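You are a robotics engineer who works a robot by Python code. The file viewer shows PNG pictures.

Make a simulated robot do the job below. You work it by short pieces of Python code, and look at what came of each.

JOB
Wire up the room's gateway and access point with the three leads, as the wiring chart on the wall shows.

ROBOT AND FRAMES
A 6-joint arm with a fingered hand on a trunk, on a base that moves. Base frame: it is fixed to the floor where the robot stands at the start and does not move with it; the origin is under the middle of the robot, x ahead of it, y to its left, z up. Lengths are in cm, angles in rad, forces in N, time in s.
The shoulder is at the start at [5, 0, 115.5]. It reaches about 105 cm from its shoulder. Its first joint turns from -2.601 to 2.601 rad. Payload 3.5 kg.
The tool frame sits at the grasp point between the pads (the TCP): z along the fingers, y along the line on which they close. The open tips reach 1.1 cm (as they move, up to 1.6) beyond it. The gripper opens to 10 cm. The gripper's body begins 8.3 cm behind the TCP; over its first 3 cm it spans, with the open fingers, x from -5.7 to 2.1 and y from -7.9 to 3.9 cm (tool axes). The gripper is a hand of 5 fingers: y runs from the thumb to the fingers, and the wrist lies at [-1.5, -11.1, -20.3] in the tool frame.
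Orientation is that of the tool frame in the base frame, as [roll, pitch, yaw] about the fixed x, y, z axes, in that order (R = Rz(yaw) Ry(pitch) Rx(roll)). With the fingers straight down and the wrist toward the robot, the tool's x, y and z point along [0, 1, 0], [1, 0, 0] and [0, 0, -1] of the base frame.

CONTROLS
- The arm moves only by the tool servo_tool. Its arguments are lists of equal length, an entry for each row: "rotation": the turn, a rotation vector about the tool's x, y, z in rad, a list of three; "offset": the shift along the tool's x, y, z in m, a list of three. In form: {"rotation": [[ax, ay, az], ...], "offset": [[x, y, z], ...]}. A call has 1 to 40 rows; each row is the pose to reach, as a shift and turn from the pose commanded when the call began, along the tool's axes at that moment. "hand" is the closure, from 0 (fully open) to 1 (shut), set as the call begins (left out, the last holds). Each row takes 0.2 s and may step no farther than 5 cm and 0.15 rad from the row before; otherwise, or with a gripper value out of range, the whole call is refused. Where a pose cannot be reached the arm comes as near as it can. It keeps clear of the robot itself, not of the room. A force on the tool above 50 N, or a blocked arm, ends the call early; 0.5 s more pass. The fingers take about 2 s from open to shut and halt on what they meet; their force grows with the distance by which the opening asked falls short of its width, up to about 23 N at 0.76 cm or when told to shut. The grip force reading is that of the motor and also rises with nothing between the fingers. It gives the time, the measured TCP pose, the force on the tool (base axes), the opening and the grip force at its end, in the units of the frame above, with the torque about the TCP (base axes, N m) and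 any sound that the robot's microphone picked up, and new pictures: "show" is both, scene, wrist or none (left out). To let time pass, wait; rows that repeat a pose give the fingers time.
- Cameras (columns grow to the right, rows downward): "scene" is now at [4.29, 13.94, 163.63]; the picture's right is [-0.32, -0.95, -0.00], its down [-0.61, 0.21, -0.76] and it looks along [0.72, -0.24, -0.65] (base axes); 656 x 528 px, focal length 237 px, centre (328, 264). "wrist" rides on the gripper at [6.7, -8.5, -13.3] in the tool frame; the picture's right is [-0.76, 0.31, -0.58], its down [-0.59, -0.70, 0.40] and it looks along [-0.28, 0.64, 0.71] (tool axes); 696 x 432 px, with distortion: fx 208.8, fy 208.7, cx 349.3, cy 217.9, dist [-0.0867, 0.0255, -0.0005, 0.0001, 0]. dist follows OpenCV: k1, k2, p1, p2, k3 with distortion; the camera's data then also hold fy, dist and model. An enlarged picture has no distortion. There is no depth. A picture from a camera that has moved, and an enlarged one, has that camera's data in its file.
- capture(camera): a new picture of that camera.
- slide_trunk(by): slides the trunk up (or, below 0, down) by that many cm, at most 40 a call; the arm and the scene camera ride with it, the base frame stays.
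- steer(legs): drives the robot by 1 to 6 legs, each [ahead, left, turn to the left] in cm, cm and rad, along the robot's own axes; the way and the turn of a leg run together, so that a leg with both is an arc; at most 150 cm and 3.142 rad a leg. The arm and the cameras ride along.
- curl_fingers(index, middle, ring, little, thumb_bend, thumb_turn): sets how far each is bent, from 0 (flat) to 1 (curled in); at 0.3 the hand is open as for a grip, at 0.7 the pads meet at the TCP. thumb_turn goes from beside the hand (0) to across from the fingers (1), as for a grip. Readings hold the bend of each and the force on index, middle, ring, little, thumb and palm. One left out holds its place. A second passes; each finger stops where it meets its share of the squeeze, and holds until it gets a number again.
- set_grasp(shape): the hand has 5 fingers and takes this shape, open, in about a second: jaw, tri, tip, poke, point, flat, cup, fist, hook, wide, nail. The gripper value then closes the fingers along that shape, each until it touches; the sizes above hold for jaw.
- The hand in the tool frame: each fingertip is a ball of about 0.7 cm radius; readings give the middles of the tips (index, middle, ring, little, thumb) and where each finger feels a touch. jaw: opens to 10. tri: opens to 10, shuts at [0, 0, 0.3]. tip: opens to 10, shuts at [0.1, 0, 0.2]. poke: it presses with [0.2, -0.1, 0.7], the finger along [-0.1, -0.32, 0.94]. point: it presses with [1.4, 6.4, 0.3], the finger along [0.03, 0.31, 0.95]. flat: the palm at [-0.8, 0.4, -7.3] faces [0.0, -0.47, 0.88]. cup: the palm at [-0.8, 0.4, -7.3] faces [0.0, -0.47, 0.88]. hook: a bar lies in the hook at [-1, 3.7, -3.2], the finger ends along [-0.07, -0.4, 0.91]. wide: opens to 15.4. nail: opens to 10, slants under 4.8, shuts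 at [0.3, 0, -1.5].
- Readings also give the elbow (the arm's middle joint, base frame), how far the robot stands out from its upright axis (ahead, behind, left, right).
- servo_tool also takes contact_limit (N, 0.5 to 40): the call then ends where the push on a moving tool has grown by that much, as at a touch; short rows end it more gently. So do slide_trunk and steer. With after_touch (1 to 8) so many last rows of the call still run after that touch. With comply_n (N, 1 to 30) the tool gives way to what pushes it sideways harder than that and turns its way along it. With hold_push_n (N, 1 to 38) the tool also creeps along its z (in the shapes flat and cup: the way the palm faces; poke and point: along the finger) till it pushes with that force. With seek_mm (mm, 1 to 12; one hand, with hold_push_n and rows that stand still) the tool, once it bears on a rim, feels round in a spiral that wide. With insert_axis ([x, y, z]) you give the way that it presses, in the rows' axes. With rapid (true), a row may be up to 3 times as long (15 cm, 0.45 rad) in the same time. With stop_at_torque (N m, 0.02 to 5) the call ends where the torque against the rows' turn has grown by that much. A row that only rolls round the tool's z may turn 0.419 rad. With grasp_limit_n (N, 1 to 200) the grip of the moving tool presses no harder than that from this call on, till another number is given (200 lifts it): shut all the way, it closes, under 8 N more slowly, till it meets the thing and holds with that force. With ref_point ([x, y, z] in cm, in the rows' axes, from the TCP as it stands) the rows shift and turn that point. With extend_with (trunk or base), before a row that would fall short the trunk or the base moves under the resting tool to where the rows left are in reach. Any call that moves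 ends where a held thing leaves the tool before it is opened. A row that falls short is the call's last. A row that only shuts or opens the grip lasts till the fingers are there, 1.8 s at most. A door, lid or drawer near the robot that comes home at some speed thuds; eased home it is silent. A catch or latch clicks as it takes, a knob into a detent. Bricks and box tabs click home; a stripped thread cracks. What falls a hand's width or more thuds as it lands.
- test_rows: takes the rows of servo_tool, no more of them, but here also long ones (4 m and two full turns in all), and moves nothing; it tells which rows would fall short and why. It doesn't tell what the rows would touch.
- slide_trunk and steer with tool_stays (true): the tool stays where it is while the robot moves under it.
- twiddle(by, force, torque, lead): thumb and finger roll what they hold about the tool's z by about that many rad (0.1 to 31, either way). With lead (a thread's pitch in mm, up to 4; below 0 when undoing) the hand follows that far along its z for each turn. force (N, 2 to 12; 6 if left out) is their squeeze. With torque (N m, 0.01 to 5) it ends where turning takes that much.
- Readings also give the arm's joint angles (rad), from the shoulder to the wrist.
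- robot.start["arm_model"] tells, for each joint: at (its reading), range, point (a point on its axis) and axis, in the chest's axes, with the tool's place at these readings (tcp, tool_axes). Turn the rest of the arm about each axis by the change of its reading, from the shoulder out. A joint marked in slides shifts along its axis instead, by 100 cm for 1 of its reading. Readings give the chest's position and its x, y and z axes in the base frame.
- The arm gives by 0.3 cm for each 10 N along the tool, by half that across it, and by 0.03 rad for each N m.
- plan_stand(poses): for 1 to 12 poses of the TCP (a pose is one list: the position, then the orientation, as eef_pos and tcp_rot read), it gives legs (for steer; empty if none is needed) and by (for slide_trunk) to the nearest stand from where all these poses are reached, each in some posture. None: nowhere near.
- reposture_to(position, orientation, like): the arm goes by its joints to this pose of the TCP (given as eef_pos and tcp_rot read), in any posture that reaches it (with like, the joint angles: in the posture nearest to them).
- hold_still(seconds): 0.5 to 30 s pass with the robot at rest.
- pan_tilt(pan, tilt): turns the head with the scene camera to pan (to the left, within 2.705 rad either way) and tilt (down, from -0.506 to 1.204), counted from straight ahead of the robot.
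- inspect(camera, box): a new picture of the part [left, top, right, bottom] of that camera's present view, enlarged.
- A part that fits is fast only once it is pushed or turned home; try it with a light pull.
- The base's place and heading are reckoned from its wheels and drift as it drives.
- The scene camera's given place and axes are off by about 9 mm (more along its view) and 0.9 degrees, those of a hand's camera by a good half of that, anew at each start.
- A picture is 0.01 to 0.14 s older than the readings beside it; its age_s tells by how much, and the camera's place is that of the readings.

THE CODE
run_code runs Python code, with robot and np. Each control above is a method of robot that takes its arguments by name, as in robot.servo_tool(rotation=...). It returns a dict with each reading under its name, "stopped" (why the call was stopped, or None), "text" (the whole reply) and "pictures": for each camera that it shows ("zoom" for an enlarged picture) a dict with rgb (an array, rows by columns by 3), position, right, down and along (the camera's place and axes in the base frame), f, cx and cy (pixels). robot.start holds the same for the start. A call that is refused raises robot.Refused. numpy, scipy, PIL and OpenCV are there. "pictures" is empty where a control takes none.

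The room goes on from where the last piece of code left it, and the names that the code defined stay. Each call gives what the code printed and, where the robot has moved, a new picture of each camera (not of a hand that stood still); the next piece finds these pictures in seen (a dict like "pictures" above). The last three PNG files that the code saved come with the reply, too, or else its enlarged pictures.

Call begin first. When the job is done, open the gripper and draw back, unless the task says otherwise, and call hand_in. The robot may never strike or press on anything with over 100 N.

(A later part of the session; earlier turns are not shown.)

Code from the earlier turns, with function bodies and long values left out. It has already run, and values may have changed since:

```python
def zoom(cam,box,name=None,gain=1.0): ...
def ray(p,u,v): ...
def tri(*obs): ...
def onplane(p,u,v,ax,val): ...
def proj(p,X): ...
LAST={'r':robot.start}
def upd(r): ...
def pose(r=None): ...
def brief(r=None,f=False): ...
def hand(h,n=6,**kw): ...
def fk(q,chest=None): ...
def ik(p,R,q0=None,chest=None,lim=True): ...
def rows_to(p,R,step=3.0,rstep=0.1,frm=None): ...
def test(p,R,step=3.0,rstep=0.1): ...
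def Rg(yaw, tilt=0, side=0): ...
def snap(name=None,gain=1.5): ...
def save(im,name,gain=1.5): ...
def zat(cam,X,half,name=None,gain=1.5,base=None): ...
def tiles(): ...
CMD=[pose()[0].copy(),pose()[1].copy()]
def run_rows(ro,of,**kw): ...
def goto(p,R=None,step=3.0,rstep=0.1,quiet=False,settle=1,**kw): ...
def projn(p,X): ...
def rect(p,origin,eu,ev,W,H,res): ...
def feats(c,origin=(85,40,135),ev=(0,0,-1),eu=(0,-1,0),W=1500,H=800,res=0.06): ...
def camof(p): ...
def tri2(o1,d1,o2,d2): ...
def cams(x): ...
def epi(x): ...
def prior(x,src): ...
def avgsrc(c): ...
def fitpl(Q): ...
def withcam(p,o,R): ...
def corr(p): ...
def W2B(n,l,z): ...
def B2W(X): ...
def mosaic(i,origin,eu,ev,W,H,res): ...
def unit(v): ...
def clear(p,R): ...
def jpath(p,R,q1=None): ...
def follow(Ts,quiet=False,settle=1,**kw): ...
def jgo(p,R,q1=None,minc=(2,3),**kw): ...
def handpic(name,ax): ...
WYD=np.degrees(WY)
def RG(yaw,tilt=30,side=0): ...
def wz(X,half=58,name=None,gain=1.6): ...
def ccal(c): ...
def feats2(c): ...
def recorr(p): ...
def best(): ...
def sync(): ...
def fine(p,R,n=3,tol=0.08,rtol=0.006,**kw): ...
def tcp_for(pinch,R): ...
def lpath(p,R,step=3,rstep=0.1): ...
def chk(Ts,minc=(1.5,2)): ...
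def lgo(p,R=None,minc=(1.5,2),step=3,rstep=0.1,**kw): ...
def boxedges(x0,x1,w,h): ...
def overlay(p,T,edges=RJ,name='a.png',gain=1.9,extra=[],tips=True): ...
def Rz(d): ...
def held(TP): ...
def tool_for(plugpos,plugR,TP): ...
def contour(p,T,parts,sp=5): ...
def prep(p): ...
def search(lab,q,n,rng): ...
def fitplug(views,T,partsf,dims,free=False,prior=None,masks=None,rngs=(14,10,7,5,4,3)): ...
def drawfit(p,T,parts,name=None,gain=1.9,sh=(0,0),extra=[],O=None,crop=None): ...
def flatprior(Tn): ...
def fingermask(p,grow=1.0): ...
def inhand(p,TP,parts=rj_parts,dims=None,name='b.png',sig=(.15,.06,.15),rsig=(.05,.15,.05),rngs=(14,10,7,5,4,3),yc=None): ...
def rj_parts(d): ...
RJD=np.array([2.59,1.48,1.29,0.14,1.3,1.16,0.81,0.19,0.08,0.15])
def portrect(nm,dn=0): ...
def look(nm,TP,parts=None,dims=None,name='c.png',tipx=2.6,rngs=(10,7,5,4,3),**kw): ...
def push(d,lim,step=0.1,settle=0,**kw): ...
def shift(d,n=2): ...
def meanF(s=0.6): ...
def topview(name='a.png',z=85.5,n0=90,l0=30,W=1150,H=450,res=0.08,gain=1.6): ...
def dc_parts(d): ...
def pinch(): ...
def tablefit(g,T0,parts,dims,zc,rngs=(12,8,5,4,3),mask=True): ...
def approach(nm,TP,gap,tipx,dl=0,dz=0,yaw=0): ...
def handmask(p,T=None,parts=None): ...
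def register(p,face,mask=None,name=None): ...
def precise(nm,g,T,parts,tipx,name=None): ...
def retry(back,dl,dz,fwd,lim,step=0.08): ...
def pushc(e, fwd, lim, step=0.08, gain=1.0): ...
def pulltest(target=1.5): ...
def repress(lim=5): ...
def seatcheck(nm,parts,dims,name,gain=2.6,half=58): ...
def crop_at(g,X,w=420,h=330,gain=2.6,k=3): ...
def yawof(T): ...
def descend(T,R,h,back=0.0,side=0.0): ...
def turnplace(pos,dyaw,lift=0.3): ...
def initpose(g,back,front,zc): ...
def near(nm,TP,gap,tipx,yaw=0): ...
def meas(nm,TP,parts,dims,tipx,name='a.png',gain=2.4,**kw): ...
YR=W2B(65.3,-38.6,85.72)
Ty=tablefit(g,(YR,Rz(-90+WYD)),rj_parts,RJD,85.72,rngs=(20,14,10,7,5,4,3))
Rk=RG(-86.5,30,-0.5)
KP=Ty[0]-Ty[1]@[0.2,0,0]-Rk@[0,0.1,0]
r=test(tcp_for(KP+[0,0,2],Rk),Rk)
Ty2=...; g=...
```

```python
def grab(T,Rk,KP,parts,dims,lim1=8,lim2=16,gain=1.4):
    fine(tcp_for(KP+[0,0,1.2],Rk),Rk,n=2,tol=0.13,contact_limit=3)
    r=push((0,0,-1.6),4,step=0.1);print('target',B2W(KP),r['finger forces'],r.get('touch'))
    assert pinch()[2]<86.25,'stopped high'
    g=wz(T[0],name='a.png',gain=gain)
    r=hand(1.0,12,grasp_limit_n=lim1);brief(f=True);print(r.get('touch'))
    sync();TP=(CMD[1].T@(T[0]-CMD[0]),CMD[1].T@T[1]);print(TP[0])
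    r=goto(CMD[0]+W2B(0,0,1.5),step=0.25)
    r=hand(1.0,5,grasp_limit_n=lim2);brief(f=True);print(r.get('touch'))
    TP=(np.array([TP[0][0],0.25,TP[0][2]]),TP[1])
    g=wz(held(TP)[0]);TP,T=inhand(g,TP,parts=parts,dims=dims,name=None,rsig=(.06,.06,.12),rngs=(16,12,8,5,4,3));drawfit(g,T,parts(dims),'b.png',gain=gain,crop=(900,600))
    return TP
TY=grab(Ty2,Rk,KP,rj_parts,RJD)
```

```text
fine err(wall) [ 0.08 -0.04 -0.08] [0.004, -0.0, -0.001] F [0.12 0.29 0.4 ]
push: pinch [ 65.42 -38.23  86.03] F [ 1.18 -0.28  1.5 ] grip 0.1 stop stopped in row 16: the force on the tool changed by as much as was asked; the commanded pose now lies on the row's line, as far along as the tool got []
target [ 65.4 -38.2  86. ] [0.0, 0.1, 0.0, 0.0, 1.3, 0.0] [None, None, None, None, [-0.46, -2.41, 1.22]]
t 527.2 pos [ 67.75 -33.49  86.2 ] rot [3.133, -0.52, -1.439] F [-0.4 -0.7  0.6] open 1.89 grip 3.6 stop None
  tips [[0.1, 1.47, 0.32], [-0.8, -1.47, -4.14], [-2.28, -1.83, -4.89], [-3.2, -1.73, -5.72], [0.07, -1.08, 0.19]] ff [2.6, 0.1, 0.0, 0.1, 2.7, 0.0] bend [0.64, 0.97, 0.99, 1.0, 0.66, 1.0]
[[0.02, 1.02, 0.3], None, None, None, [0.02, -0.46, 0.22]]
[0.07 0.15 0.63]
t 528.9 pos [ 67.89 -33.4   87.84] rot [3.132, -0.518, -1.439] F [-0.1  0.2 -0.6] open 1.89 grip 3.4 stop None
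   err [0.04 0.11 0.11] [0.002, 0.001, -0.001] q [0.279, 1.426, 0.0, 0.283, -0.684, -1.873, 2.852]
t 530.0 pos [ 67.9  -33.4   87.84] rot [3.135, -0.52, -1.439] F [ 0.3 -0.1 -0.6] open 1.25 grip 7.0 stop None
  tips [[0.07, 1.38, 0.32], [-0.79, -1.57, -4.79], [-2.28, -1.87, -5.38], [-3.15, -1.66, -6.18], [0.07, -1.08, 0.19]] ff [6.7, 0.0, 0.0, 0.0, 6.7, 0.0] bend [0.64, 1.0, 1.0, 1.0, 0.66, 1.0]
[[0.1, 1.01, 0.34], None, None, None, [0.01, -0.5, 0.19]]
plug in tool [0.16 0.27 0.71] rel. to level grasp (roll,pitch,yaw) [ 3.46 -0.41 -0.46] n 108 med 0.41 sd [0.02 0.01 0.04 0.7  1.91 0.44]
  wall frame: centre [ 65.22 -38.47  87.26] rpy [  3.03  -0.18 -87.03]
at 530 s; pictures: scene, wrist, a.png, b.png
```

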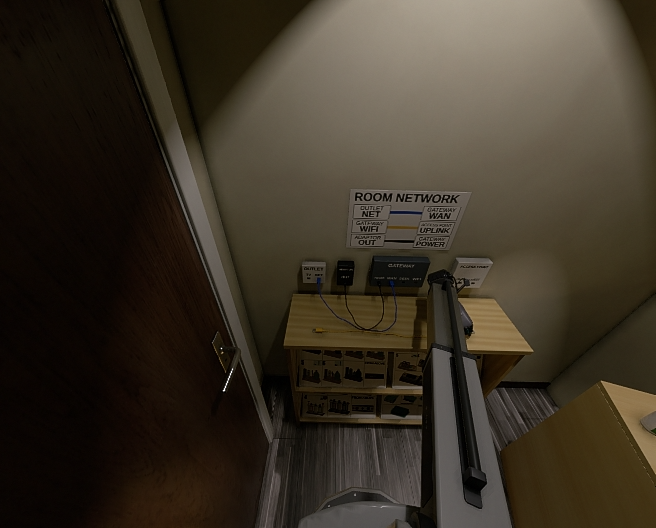

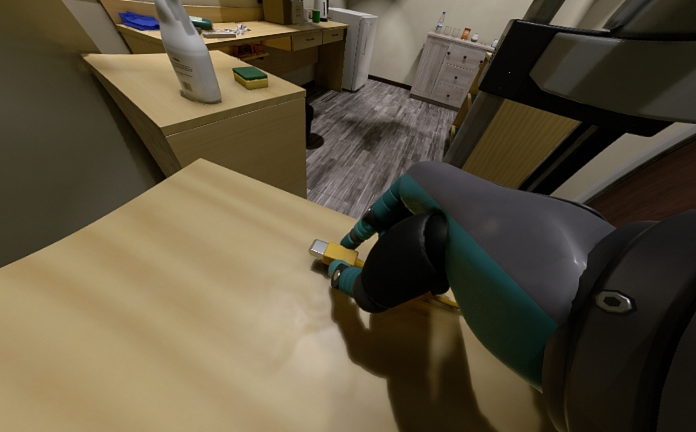

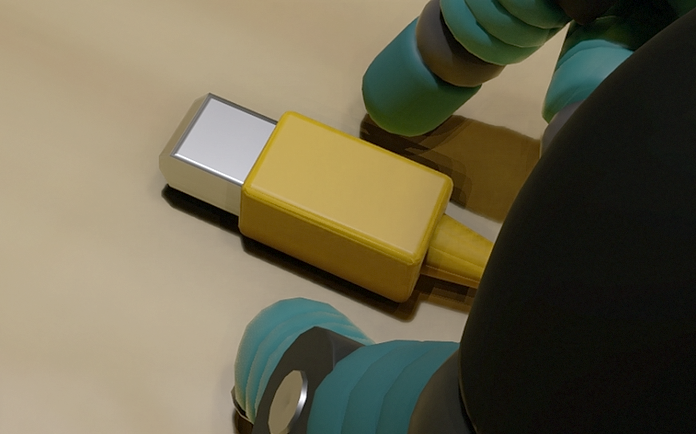

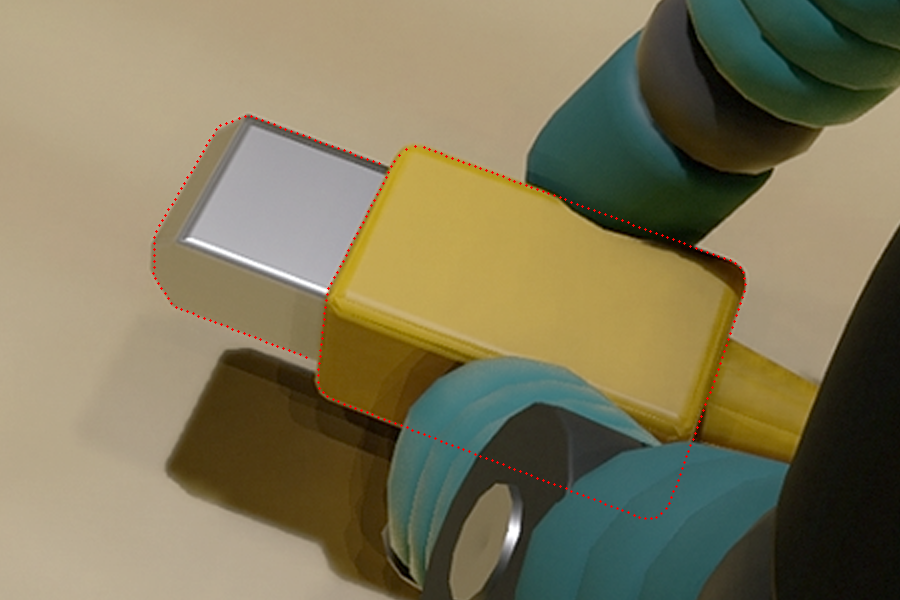

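```python
r=lgo(W2B(67,-38,91),RG(-65,30),minc=(0.5,0.5),step=1.0,rstep=0.05)
if not r['stopped']: r=lgo(W2B(73,-38.5,95),RG(-30,30),step=1.2,rstep=0.05)
if not r['stopped']:
    p,R=tool_for(W2B(79,-40.31,96),Rz(WYD),TY);r=lgo(p,R,step=1.0,rstep=0.05)
brief(f=True);print(r.get('touch'))
TY1,T,g=look('UPLINK',TY,name='a.png',rsig=(.1,.1,.1),rngs=(16,12,8,5,4,3))
z=zat('scene',W2B(74,-15,88),110,'b.png',1.5)
```

```text
clear wall/table [3.22 2.51] ik 0.0 [ 0.26  1.47  0.    0.23 -0.78 -1.66  2.57]
t 532.1 pos [ 69.4  -33.43  91.04] rot [3.14, -0.524, -1.068] F [0.1 0.6 0.8] open 1.05 grip 7.0 stop None
   err [-0.02 -0.06  0.04] [-0.001, 0.001, -0.002] q [0.258, 1.463, 0.0, 0.234, -0.785, -1.658, 2.567]
clear wall/table [5.08 5.66] ik 0.0 [ 0.28  1.52  0.    0.2  -0.78 -1.24  2.08]
t 535.1 pos [ 75.36 -33.32  95.12] rot [-3.138, -0.526, -0.458] F [0.1 1.  0.2] open 1.19 grip 7.6 stop None
   err [-0.08  0.14  0.12] [0.002, -0.004, -0.0] q [0.276, 1.517, 0.0, 0.195, -0.775, -1.241, 2.087]
clear wall/table [3.89 9.56] ik 0.0 [ 0.35  1.53  0.    0.2  -0.59 -0.86  1.54]
t 537.8 pos [ 80.78 -34.69  96.38] rot [3.075, -0.514, 0.116] F [ 0.9  0.1 -0.7] open 1.2 grip 7.2 stop None
   err [-0.26 -0.09 -0.14] [0.002, 0.001, 0.007] q [0.356, 1.529, 0.0, 0.199, -0.578, -0.855, 1.525]
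t 537.8 pos [ 80.78 -34.69  96.38] rot [3.075, -0.514, 0.116] F [ 0.9  0.1 -0.7] open 1.2 grip 7.2 stop None
  tips [[0.13, 1.56, 0.33], [-0.8, -1.62, -4.85], [-2.26, -1.89, -5.45], [-3.15, -1.66, -6.18], [0.1, -1.06, 0.19]] ff [6.9, 0.0, 0.0, 0.0, 6.9, 0.0] bend [0.62, 1.0, 1.0, 1.0, 0.67, 1.0]
[[0.13, 1.12, 0.27], None, None, None, [-0.03, -0.4, 0.26]]
plug in tool [0.18 0.36 0.73] rel. to level grasp (roll,pitch,yaw) [ 4.01 -3.1  -1.58] n 109 med 0.02 sd [0.01 0.03 0.04 2.18 0.72 0.54]
  wall frame: centre [ 78.86 -40.47  95.88] rpy [ 0.65 -2.69 -0.54]
  nose tip - port [-2.82 -0.18  0.  ]
at 538 s; pictures: scene, wrist, a.png, b.png
```

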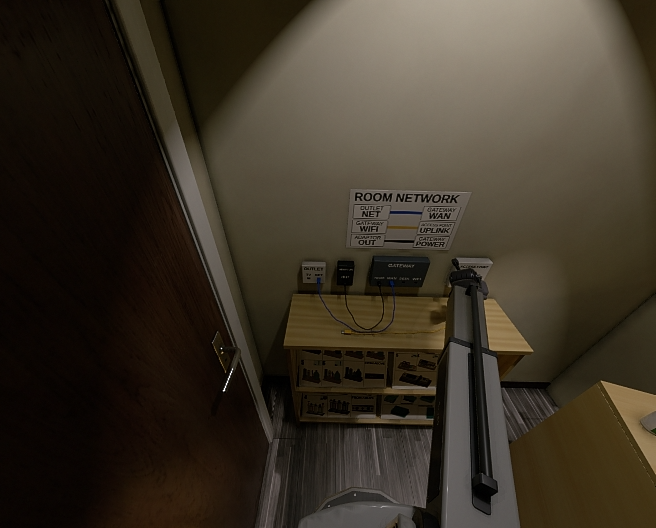

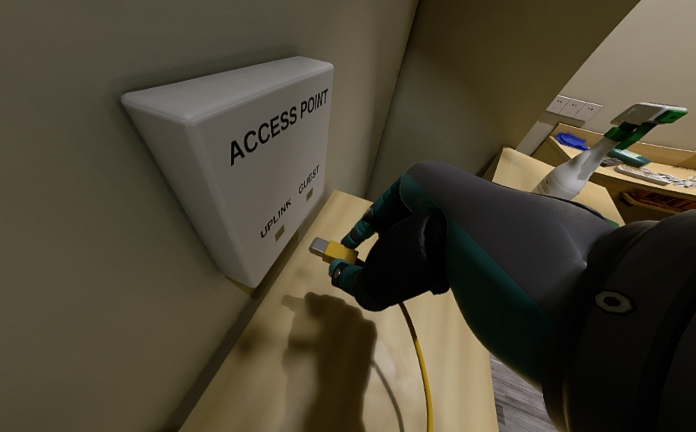

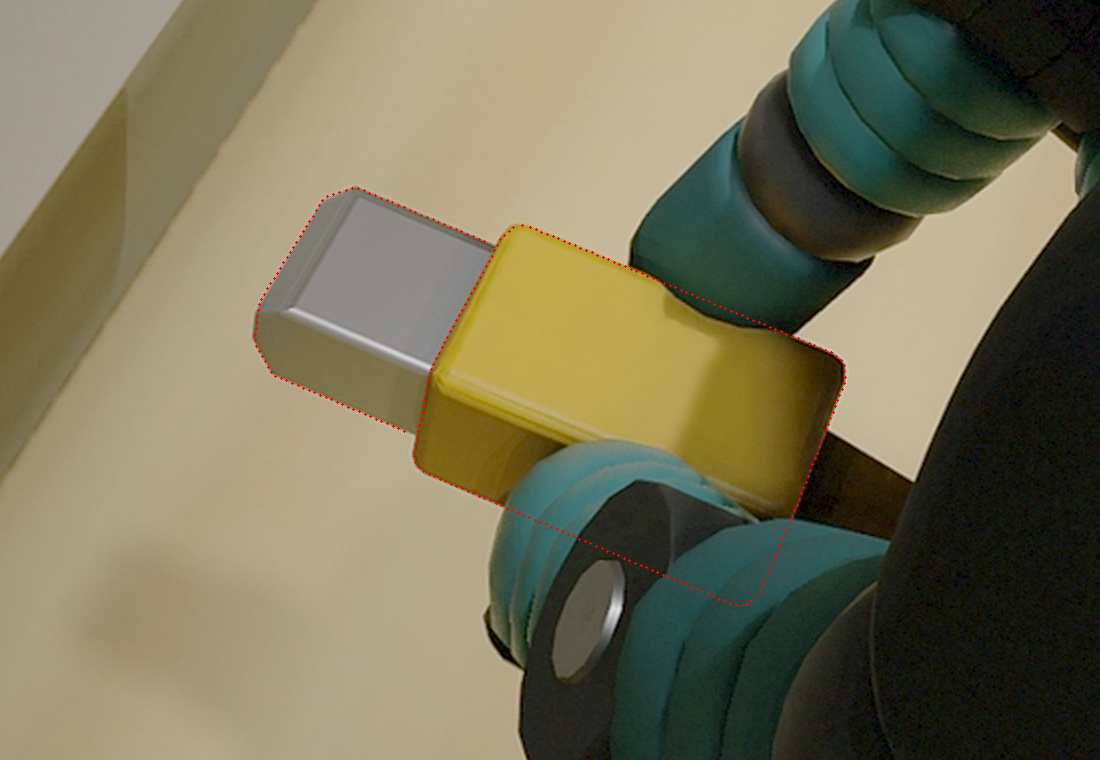

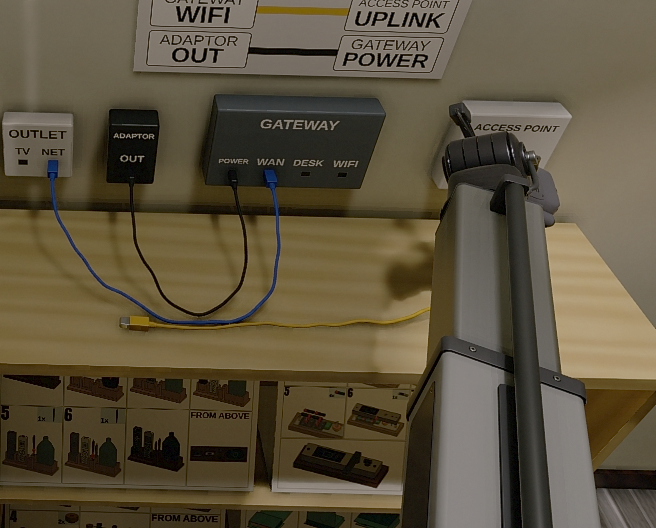

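```python
near('UPLINK',TY1,0.45,2.6)
TY2,e,gn,Tn=meas('UPLINK',TY1,rj_parts,RJD,2.6,gain=1.5)
```

```text
plug in tool [0.18 0.37 0.75] rel. to level grasp (roll,pitch,yaw) [ 4.21 -3.77 -1.56] n 106 med 0.05 sd [0.01 0.03 0.04 1.89 0.72 0.52]
  wall frame: centre [ 81.13 -40.38  95.87] rpy [ 0.21 -0.75  0.03]
  nose tip - port [-0.54 -0.07 -0.09]
  register: shift [-0.    0.05  0.08] rot [-0.0016, 0.0015, 0.0012] ncc 0.9 sd [0.   0.01 0.01]
  PRECISE tip - port [-0.57 -0.01 -0.03] rpy [ 0.27 -0.71 -0.09]
at 539 s; pictures: scene, wrist, a.png
```

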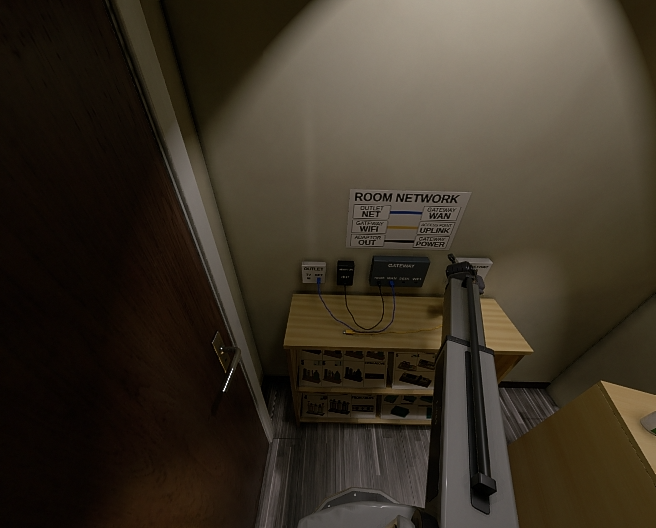

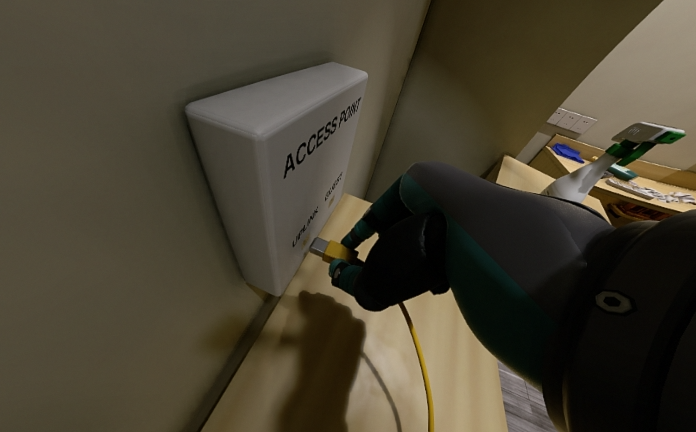

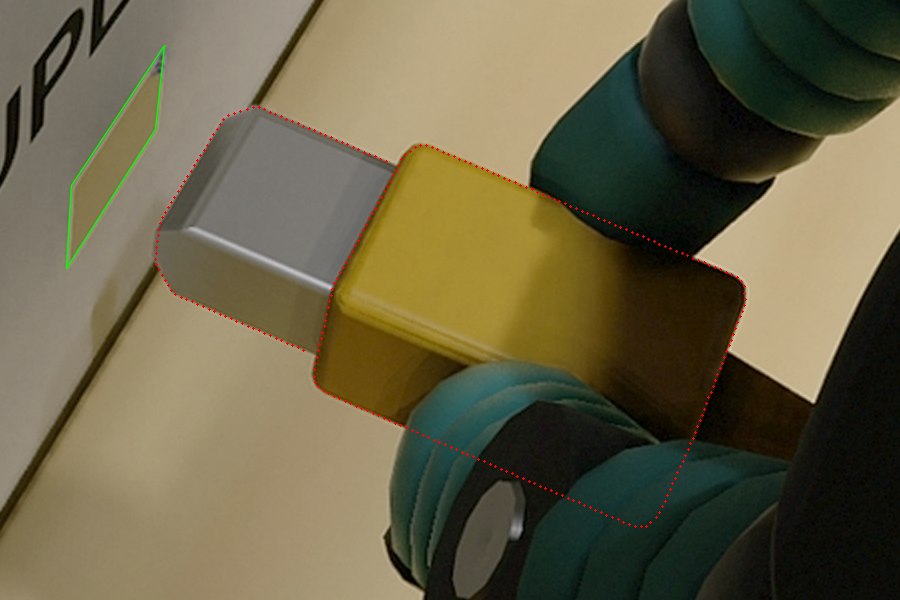

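```python
r=pushc(np.array([0,0.02,-0.03]),1.2,4)
TY3,e,gn,Tn=meas('UPLINK',TY2,rj_parts,RJD,2.6,gain=1.5)
```

```text
push: pinch [ 81.93 -40.17  96.39] F [-1.96 -0.77  0.5 ] grip 15.6 stop stopped in row 17: t []
plug in tool [0.26 0.3  0.79] rel. to level grasp (roll,pitch,yaw) [ 4.45 -1.48 -0.99] n 94 med 0.05 sd [0.01 0.03 0.04 1.94 0.78 0.57]
  wall frame: centre [ 82.34 -40.49  96.07] rpy [0.51 1.56 0.33]
  nose tip - port [ 0.67 -0.16  0.  ]
  register: shift [ 0.01  0.05 -0.13] rot [-0.0014, 0.0032, 0.0012] ncc 0.922 sd [0.   0.01 0.01]
  PRECISE tip - port [ 0.63 -0.12 -0.14] rpy [0.52 1.65 0.15]
at 543 s; pictures: scene, wrist, a.png
```

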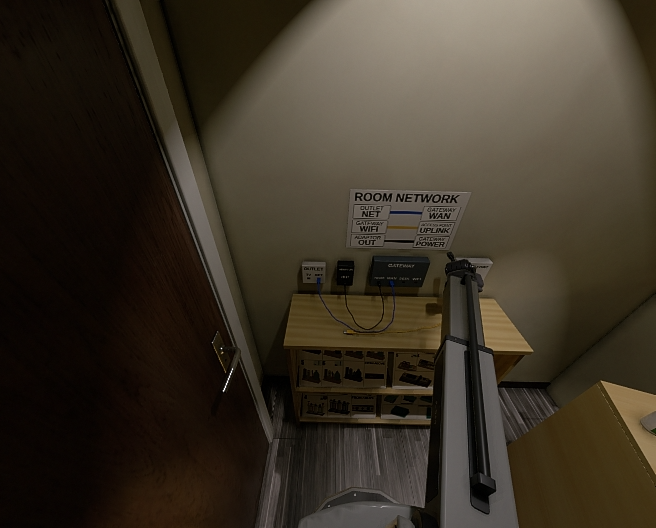

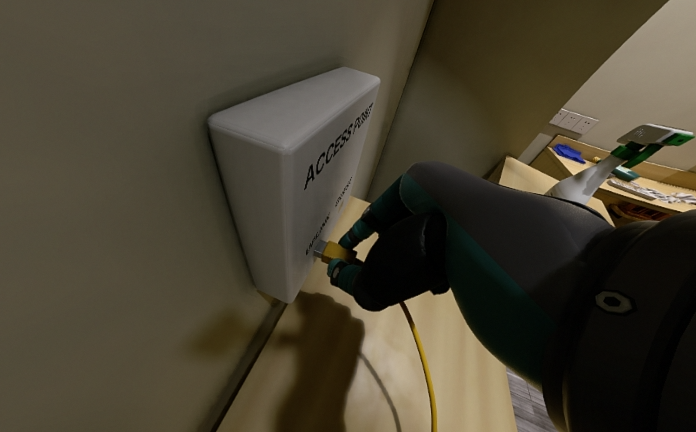

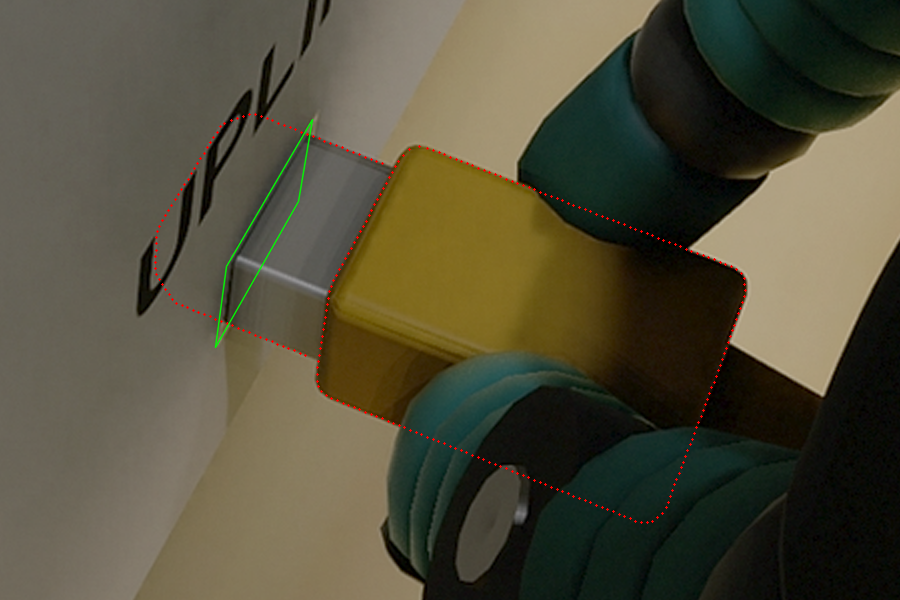

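```python
r=hand(1.0,3,grasp_limit_n=24);sync()
r=pushc(np.array([0,0.0,0.03]),1.5,12);print(meanF());brief(f=True)
g=seatcheck('UPLINK',rj_parts,RJD,'a.png',gain=1.6)
```

```text
push: pinch [ 82.42 -40.07  96.21] F [-6.65  0.95  0.5 ] grip 22.7 stop stopped in row 17: t []
[-5.13  0.8   0.64]
t 548.7 pos [ 84.7  -34.43  96.46] rot [3.067, -0.465, 0.123] F [-5.2  0.4 -0.8] open 0.98 grip 22.8 stop None
  tips [[0.07, 1.5, 0.3], [-0.83, -1.61, -4.95], [-2.26, -1.89, -5.45], [-3.15, -1.66, -6.18], [-0.06, -0.84, 0.23]] ff [21.0, 0.1, 0.1, 0.1, 22.4, 0.1] bend [0.63, 1.0, 1.0, 1.0, 0.68, 1.0]
  register: shift [-0.03  0.05 -0.01] rot [0.0011, 0.002, 0.0018] ncc 0.921 sd [0.   0.01 0.01]
at 549 s; pictures: scene, wrist, a.png
```

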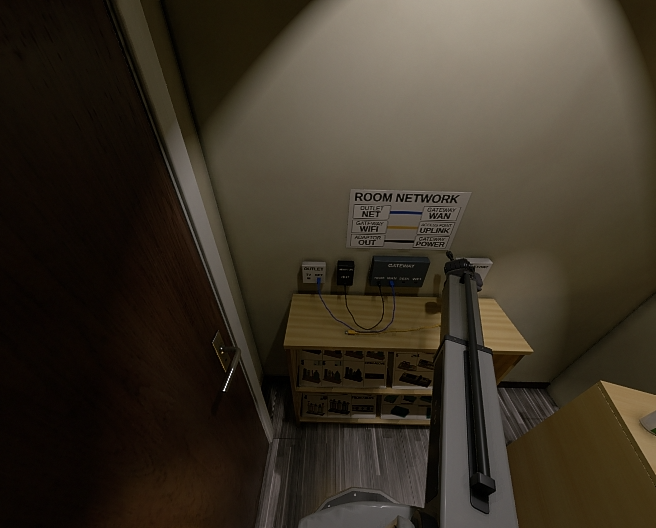

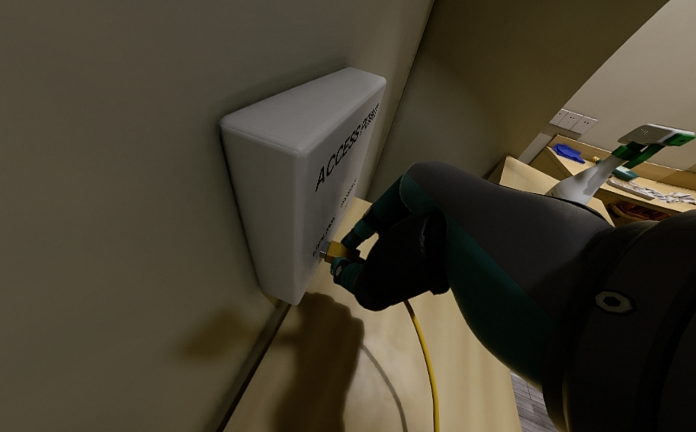

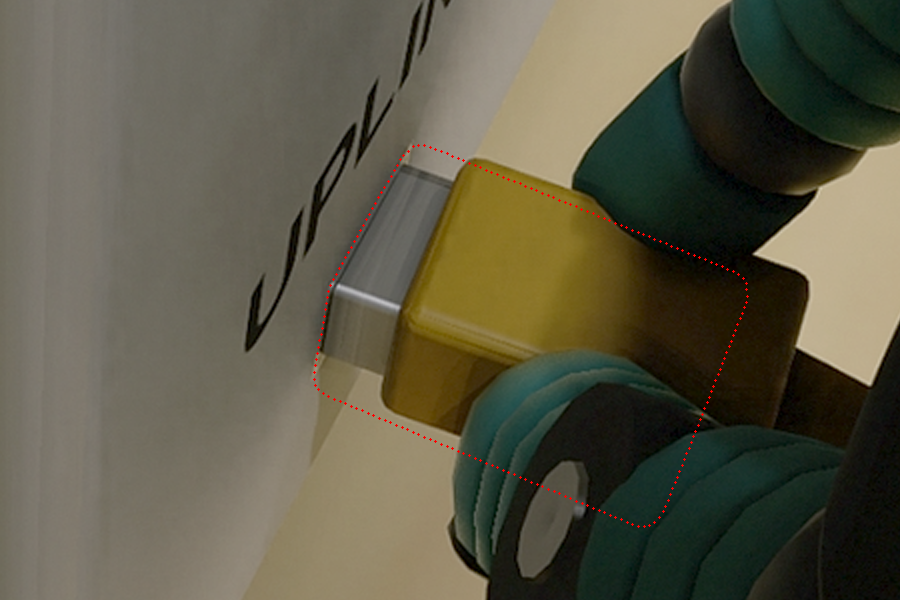

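```python
shift((-0.08,0.17,0),3);print(meanF())
TY4,e,gn,Tn=meas('UPLINK',TY3,rj_parts,RJD,2.6,gain=1.5,name='b.png',rngs=(16,12,8,5,4,3),sig=(.3,.08,.3))
r=pushc(np.array([0,0.0,0.0]),1.3,12);print(meanF());brief(f=True)
g=seatcheck('UPLINK',rj_parts,RJD,'a.png',gain=1.6)
```

```text
shift: pinch [ 82.4  -39.85  96.22] F [-3.89 -1.24  0.1 ] grip 23.3
[-3.94 -1.23  0.82]
plug in tool [0.15 0.45 0.63] rel. to level grasp (roll,pitch,yaw) [ 4.61 -4.54 -1.38] n 70 med 0.05 sd [0.01 0.04 0.05 2.18 1.05 0.73]
  wall frame: centre [ 82.65 -40.31  96.01] rpy [ 0.7  -1.36 -0.08]
  nose tip - port [ 0.98 -0.    0.07]
  register: shift [-0.07  0.03 -0.09] rot [0.0004, 0.0028, 0.0019] ncc 0.924 sd [0.   0.01 0.01]
  PRECISE tip - port [ 0.87 -0.   -0.01] rpy [ 0.63 -1.34 -0.26]
push: pinch [ 82.88 -39.95  96.2 ] F [-5.41  1.57  0.2 ] grip 23.0 stop stopped in row 16: t ['heard: snap']
[-6.32  1.11  0.53]
t 554.5 pos [ 85.19 -34.32  96.49] rot [3.061, -0.468, 0.126] F [-6.6  0.   0.1] open 0.98 grip 22.7 stop None
  tips [[0.07, 1.5, 0.3], [-0.83, -1.61, -4.95], [-2.26, -1.89, -5.45], [-3.15, -1.66, -6.18], [0.1, -0.82, 0.14]] ff [20.5, 0.0, 0.0, 0.0, 21.6, 0.1] bend [0.63, 1.0, 1.0, 1.0, 0.68, 1.0]
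  register: shift [ 0.03 -0.03 -0.26] rot [0.0035, 0.0073, 0.0034] ncc 0.858 sd [0.   0.01 0.01]
at 554 s; pictures: scene, wrist, b.png, a.png
```

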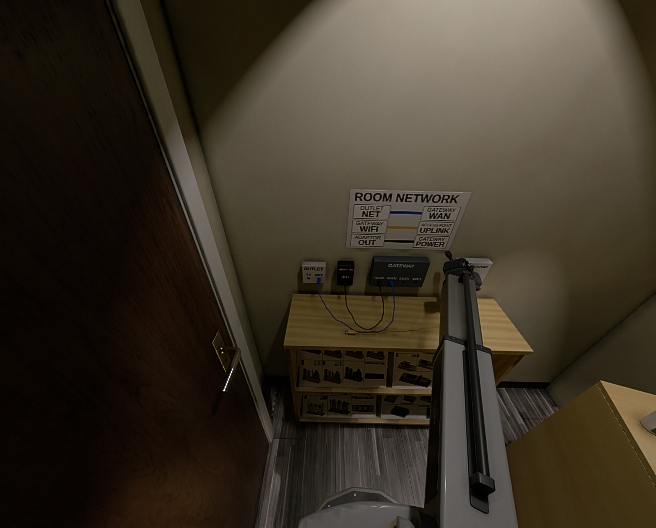

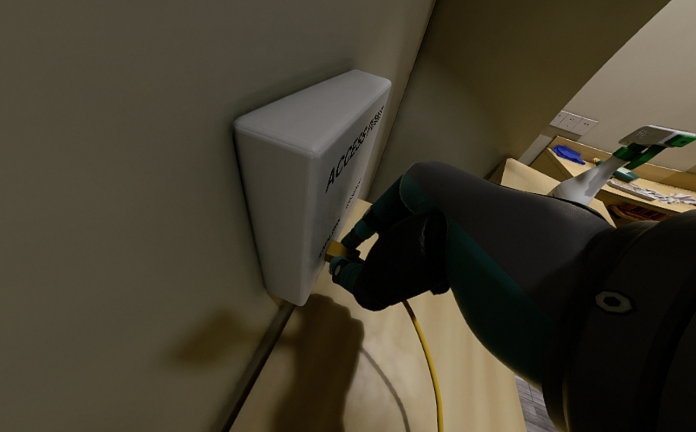

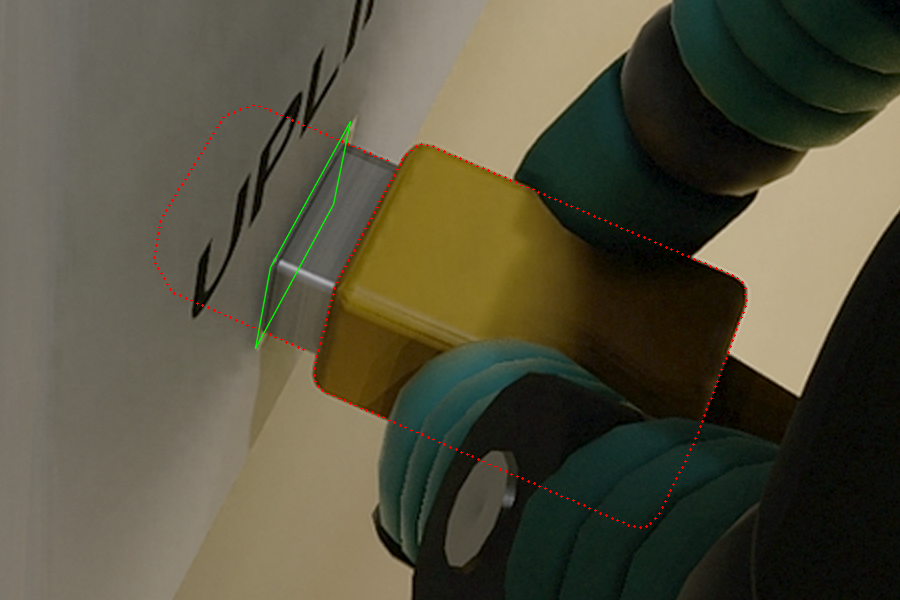

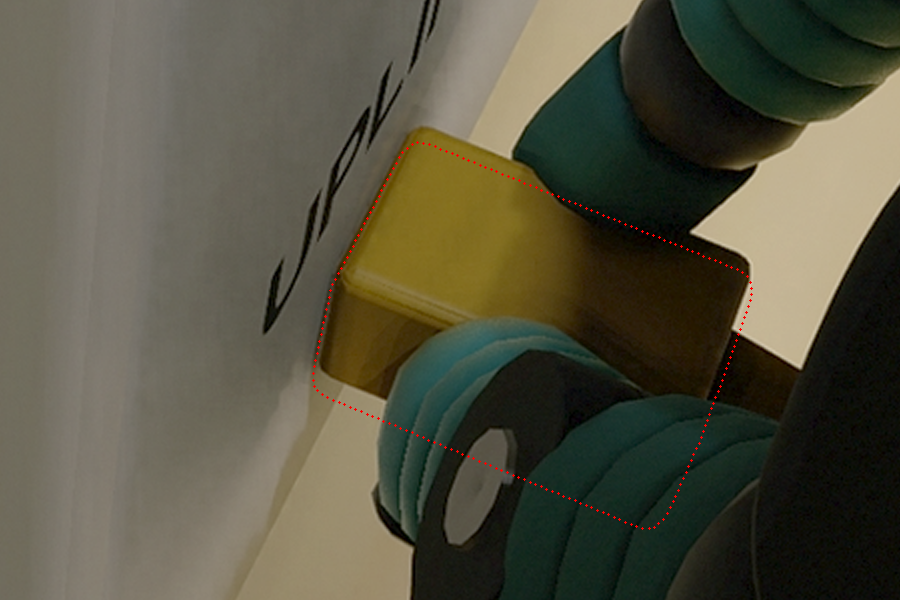

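```python
shift((-0.1,0.05,0),2);print(meanF())
r=hand(0.7,8);brief(f=True);sync()
g=seatcheck('UPLINK',rj_parts,RJD,'a.png',gain=1.6)
goto(CMD[0]+W2B(-1.5,0,3),step=0.7,contact_limit=4,quiet=True)
goto(CMD[0]+W2B(-7,0,5),step=2,quiet=True)
lgo(W2B(72,-20,106),RG(50,20))
lgo(W2B(68,-4,100),RG(90,5))
topview('b.png',n0=86,l0=25,W=1000,H=750,res=0.04)
z=zat('scene',W2B(74,-15,88),110,'c.png',1.5)
```

```text
shift: pinch [ 82.85 -39.99  96.28] F [-4.65 -1.99  1.7 ] grip 23.1
[-4.49 -1.49  0.81]
t 559.5 pos [ 85.18 -34.3   96.5 ] rot [3.06, -0.47, 0.13] F [-0.4  0.5  0.1] open 3.21 grip 0.0 stop None
  tips [[-0.05, 2.24, 0.42], [-0.86, -1.2, -3.31], [-2.26, -1.66, -4.13], [-3.26, -1.56, -4.89], [0.05, -2.22, 0.31]] ff [0.0, 0.0, 0.0, 0.0, 0.0, 0.1] bend [0.57, 0.91, 0.94, 0.96, 0.57, 1.0]
  register: shift [ 0.03 -0.07 -0.16] rot [-0.0, 0.0058, 0.0033] ncc 0.881 sd [0.   0.01 0.01]
clear wall/table [ 8.4  18.77] ik 0.0 [ 0.28  1.73  0.    0.09  0.06 -1.01  0.46]
t 565.0 pos [ 72.97 -15.08 105.91] rot [-3.138, -0.345, 0.94] F [-0.4 -0.1  0.1] open 3.21 grip 0.0 stop None
   err [-0.22 -0.01 -0.09] [-0.001, 0.005, 0.001] q [0.276, 1.728, 0.0, 0.091, 0.054, -1.014, 0.459]
clear wall/table [ 9.36 14.3 ] ik 0.0 [ 0.07  1.66  0.    0.05  0.18 -1.03 -0.15]
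t 566.9 pos [ 68.13   0.76 100.45] rot [-3.141, -0.09, 1.639] F [-0.1 -0.5  0.8] open 3.21 grip 0.0 stop None
   err [0.02 0.14 0.45] [0.003, 0.001, 0.0] q [0.065, 1.665, 0.0, 0.045, 0.176, -1.035, -0.143]
at 567 s; pictures: scene, wrist, a.png, b.png, c.png
```

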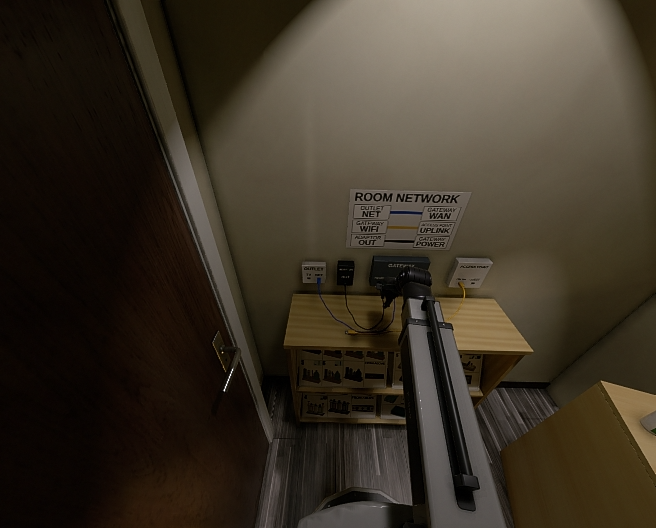

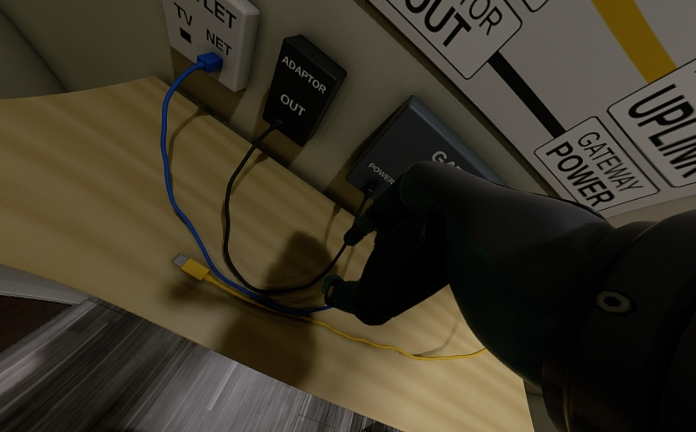

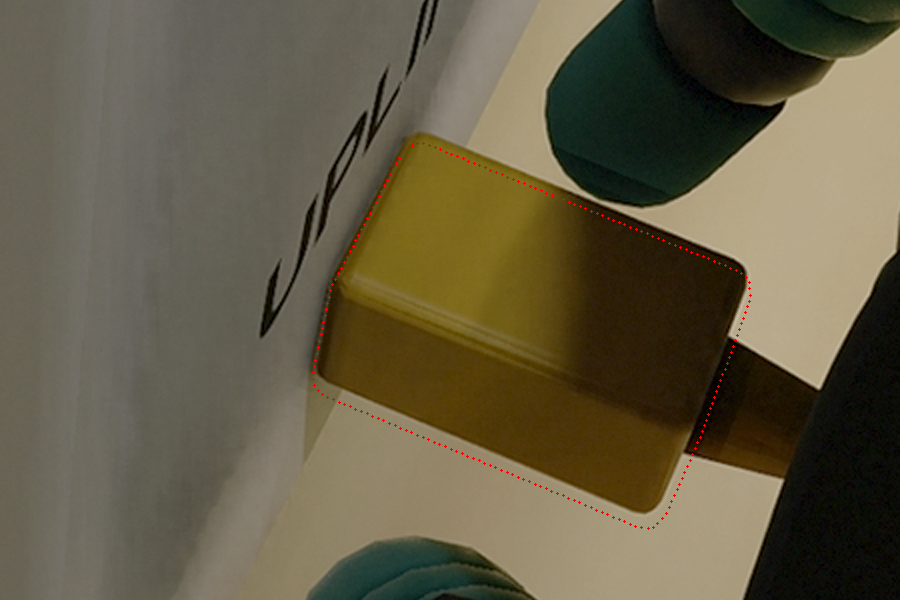

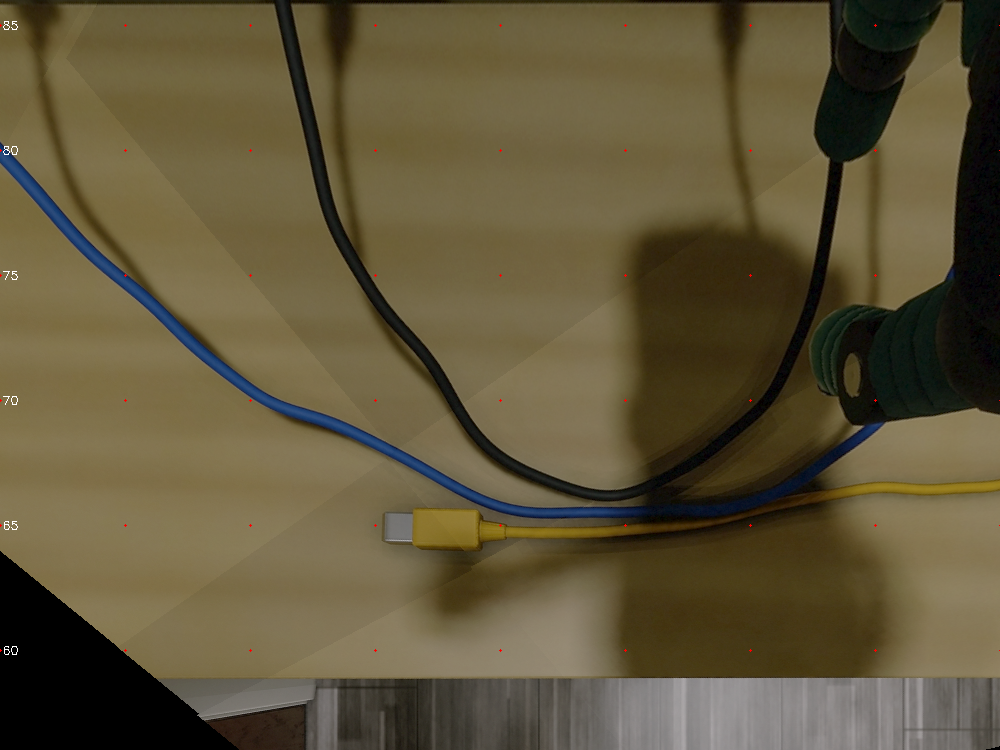

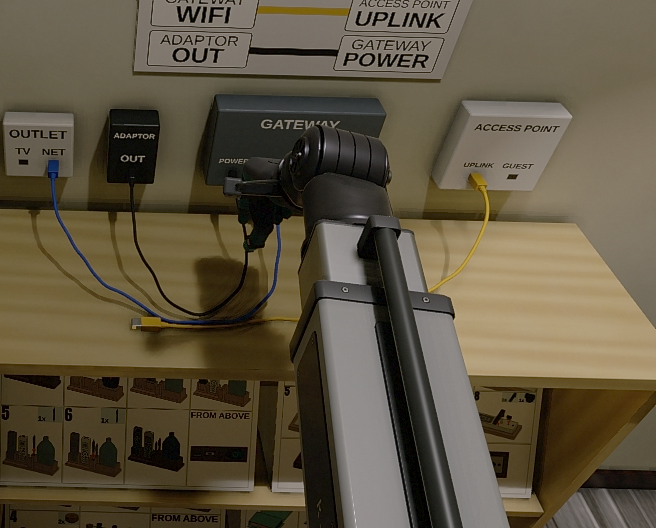

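```python
YL=W2B(64.85,7.1,85.72)
lgo(W2B(65,3,93),RG(88,28))
g=wz(YL);Ty=tablefit(g,(YL,Rz(88+WYD)),rj_parts,RJD,85.72,rngs=(20,14,10,7,5,4,3));drawfit(g,Ty,rj_parts(RJD),'a.png',gain=1.5)
Rk=RG(yawof(Ty),28,-0.5)
r=hand(0.77,4);brief(f=True)
KP=Ty[0]-Ty[1]@[0.15,-0.25,0];KP[2]=86.0;K0=KP+Ty[1]@[2.3,0,0];print(B2W(KP),B2W(K0),ik(tcp_for(K0,Rk),Rk))
lgo(tcp_for(K0+[0,0,2],Rk),Rk,minc=(1,1),step=1.5,contact_limit=4)
g=wz(YL+W2B(0.5,1,0),half=70,name='b.png',gain=1.6)
```

```text
clear wall/table [12.37  7.34] ik 0.0 [ 0.08  1.46  0.    0.01  0.6  -0.89 -0.19]
t 568.5 pos [64.48  7.24 92.96] rot [-3.14, -0.49, 1.601] F [ 0.2  0.  -0.5] open 3.21 grip 0.0 stop None
   err [-0.17 -0.16 -0.04] [0.001, 0.001, -0.002] q [0.082, 1.461, 0.0, 0.012, 0.604, -0.892, -0.192]
plug [64.73  6.96 85.72] [ 0.03  0.01 88.39] med 0.45
t 570.0 pos [64.7   7.34 93.  ] rot [-3.14, -0.49, 1.601] F [-1.   0.3  0.2] open 2.19 grip 0.2 stop None
  tips [[0.02, 1.83, 0.5], [-0.86, -1.07, -3.33], [-2.26, -1.66, -4.13], [-3.26, -1.56, -4.89], [0.05, -2.04, 0.3]] ff [0.0, 0.0, 0.1, 0.0, 0.0, 0.0] bend [0.59, 0.91, 0.93, 0.96, 0.6, 1.0]
[64.47  6.81 86.  ] [64.54  9.11 86.  ] (array([-0.04,  1.32,  0.  ,  0.01,  0.62, -0.7 , -0.19]), 2.3952974487405895e-14)
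clear wall/table [14.93  2.56] ik 0.0 [-0.04  1.36  0.    0.01  0.59 -0.74 -0.15]
t 573.7 pos [63.61 13.41 88.38] rot [3.131, -0.491, 1.616] F [ 0.7  0.6 -0.1] open 2.25 grip 0.0 stop None
   err [-0.16  0.13  0.14] [0.002, -0.001, 0.0] q [-0.045, 1.365, 0.0, 0.01, 0.586, -0.74, -0.141]
at 574 s; pictures: scene, wrist, a.png, b.png
```

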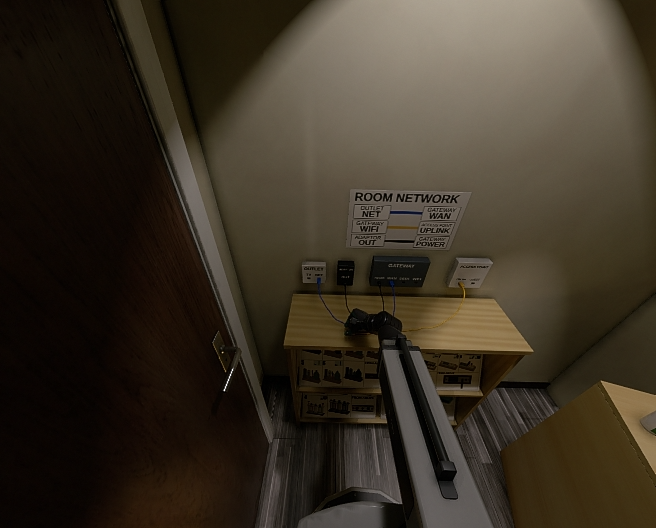

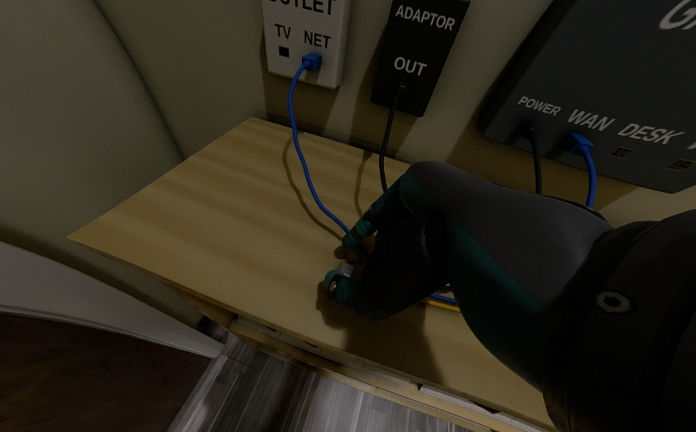

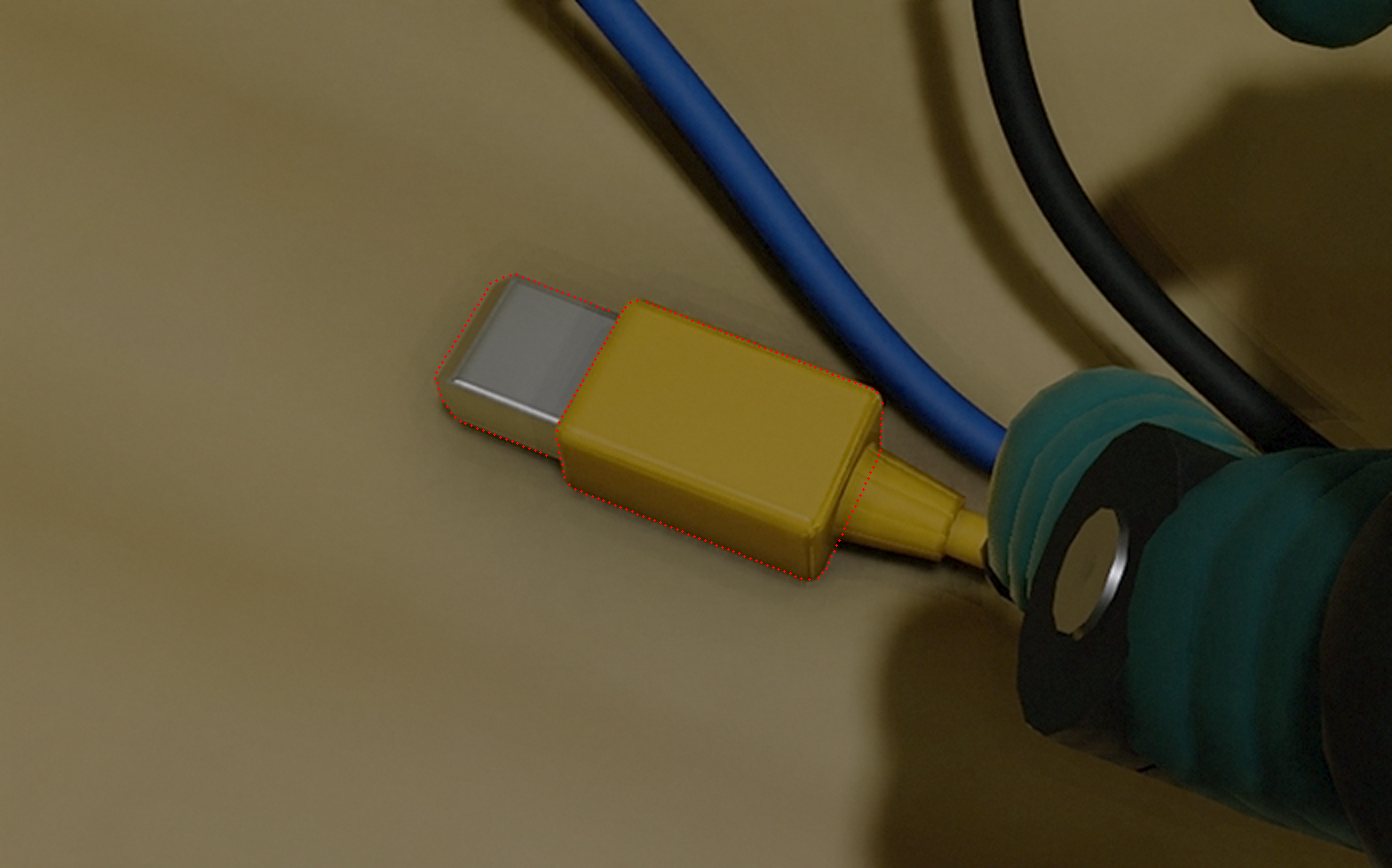

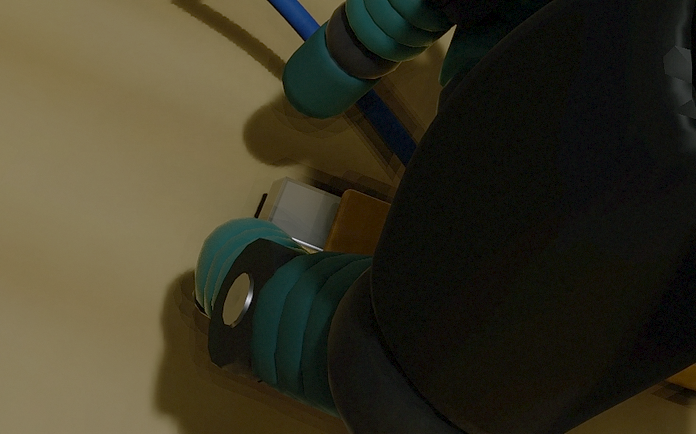

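```python
fine(tcp_for(K0+[0,0,1.0],Rk),Rk,n=2,tol=0.13,contact_limit=3)
r=push((0,0,-1.3),3,step=0.1);print(r['finger forces'],r.get('touch'))
shift((0,0,0.15))
ft=np.array(LAST['r']['fingertips']);print([B2W(CMD[0]+CMD[1]@ft[k]) for k in (0,4)])
g=wz(YL+W2B(0.5,1,0),half=70,name='a.png',gain=1.8)
d=B2W(KP)-pinch();r=push((d[0],d[1],0),3,step=0.15);print(r['finger forces'],r.get('touch'))
g=wz(YL,name='b.png',gain=1.8)
```

```text
fine err(wall) [ 0.02 -0.12  0.03] [0.003, -0.0, -0.0] F [ 0.4  -0.03  0.8 ]
push: pinch [64.6   8.88 86.12] F [-0.13  1.01  2.7 ] grip 0.0 stop stopped in row 12: the force on the tool changed by as much as was asked; the commanded pose now lies on the row's line, as far along as the tool got []
[0.0, 0.0, 0.1, 0.0, 2.6, 0.0] [None, None, None, None, [-0.47, -2.02, 1.17]]
shift: pinch [64.58  8.92 86.16] F [ 0.39 -0.13  0.  ] grip 0.2
[array([66.41,  8.93, 85.98]), array([62.64,  8.97, 86.11])]
push: pinch [64.6   6.92 86.15] F [-0.26  0.62  0.6 ] grip 0.0 stop None []
[0.0, 0.0, 0.1, 0.1, 0.0, 0.1] None
at 582 s; pictures: scene, wrist, a.png, b.png
```

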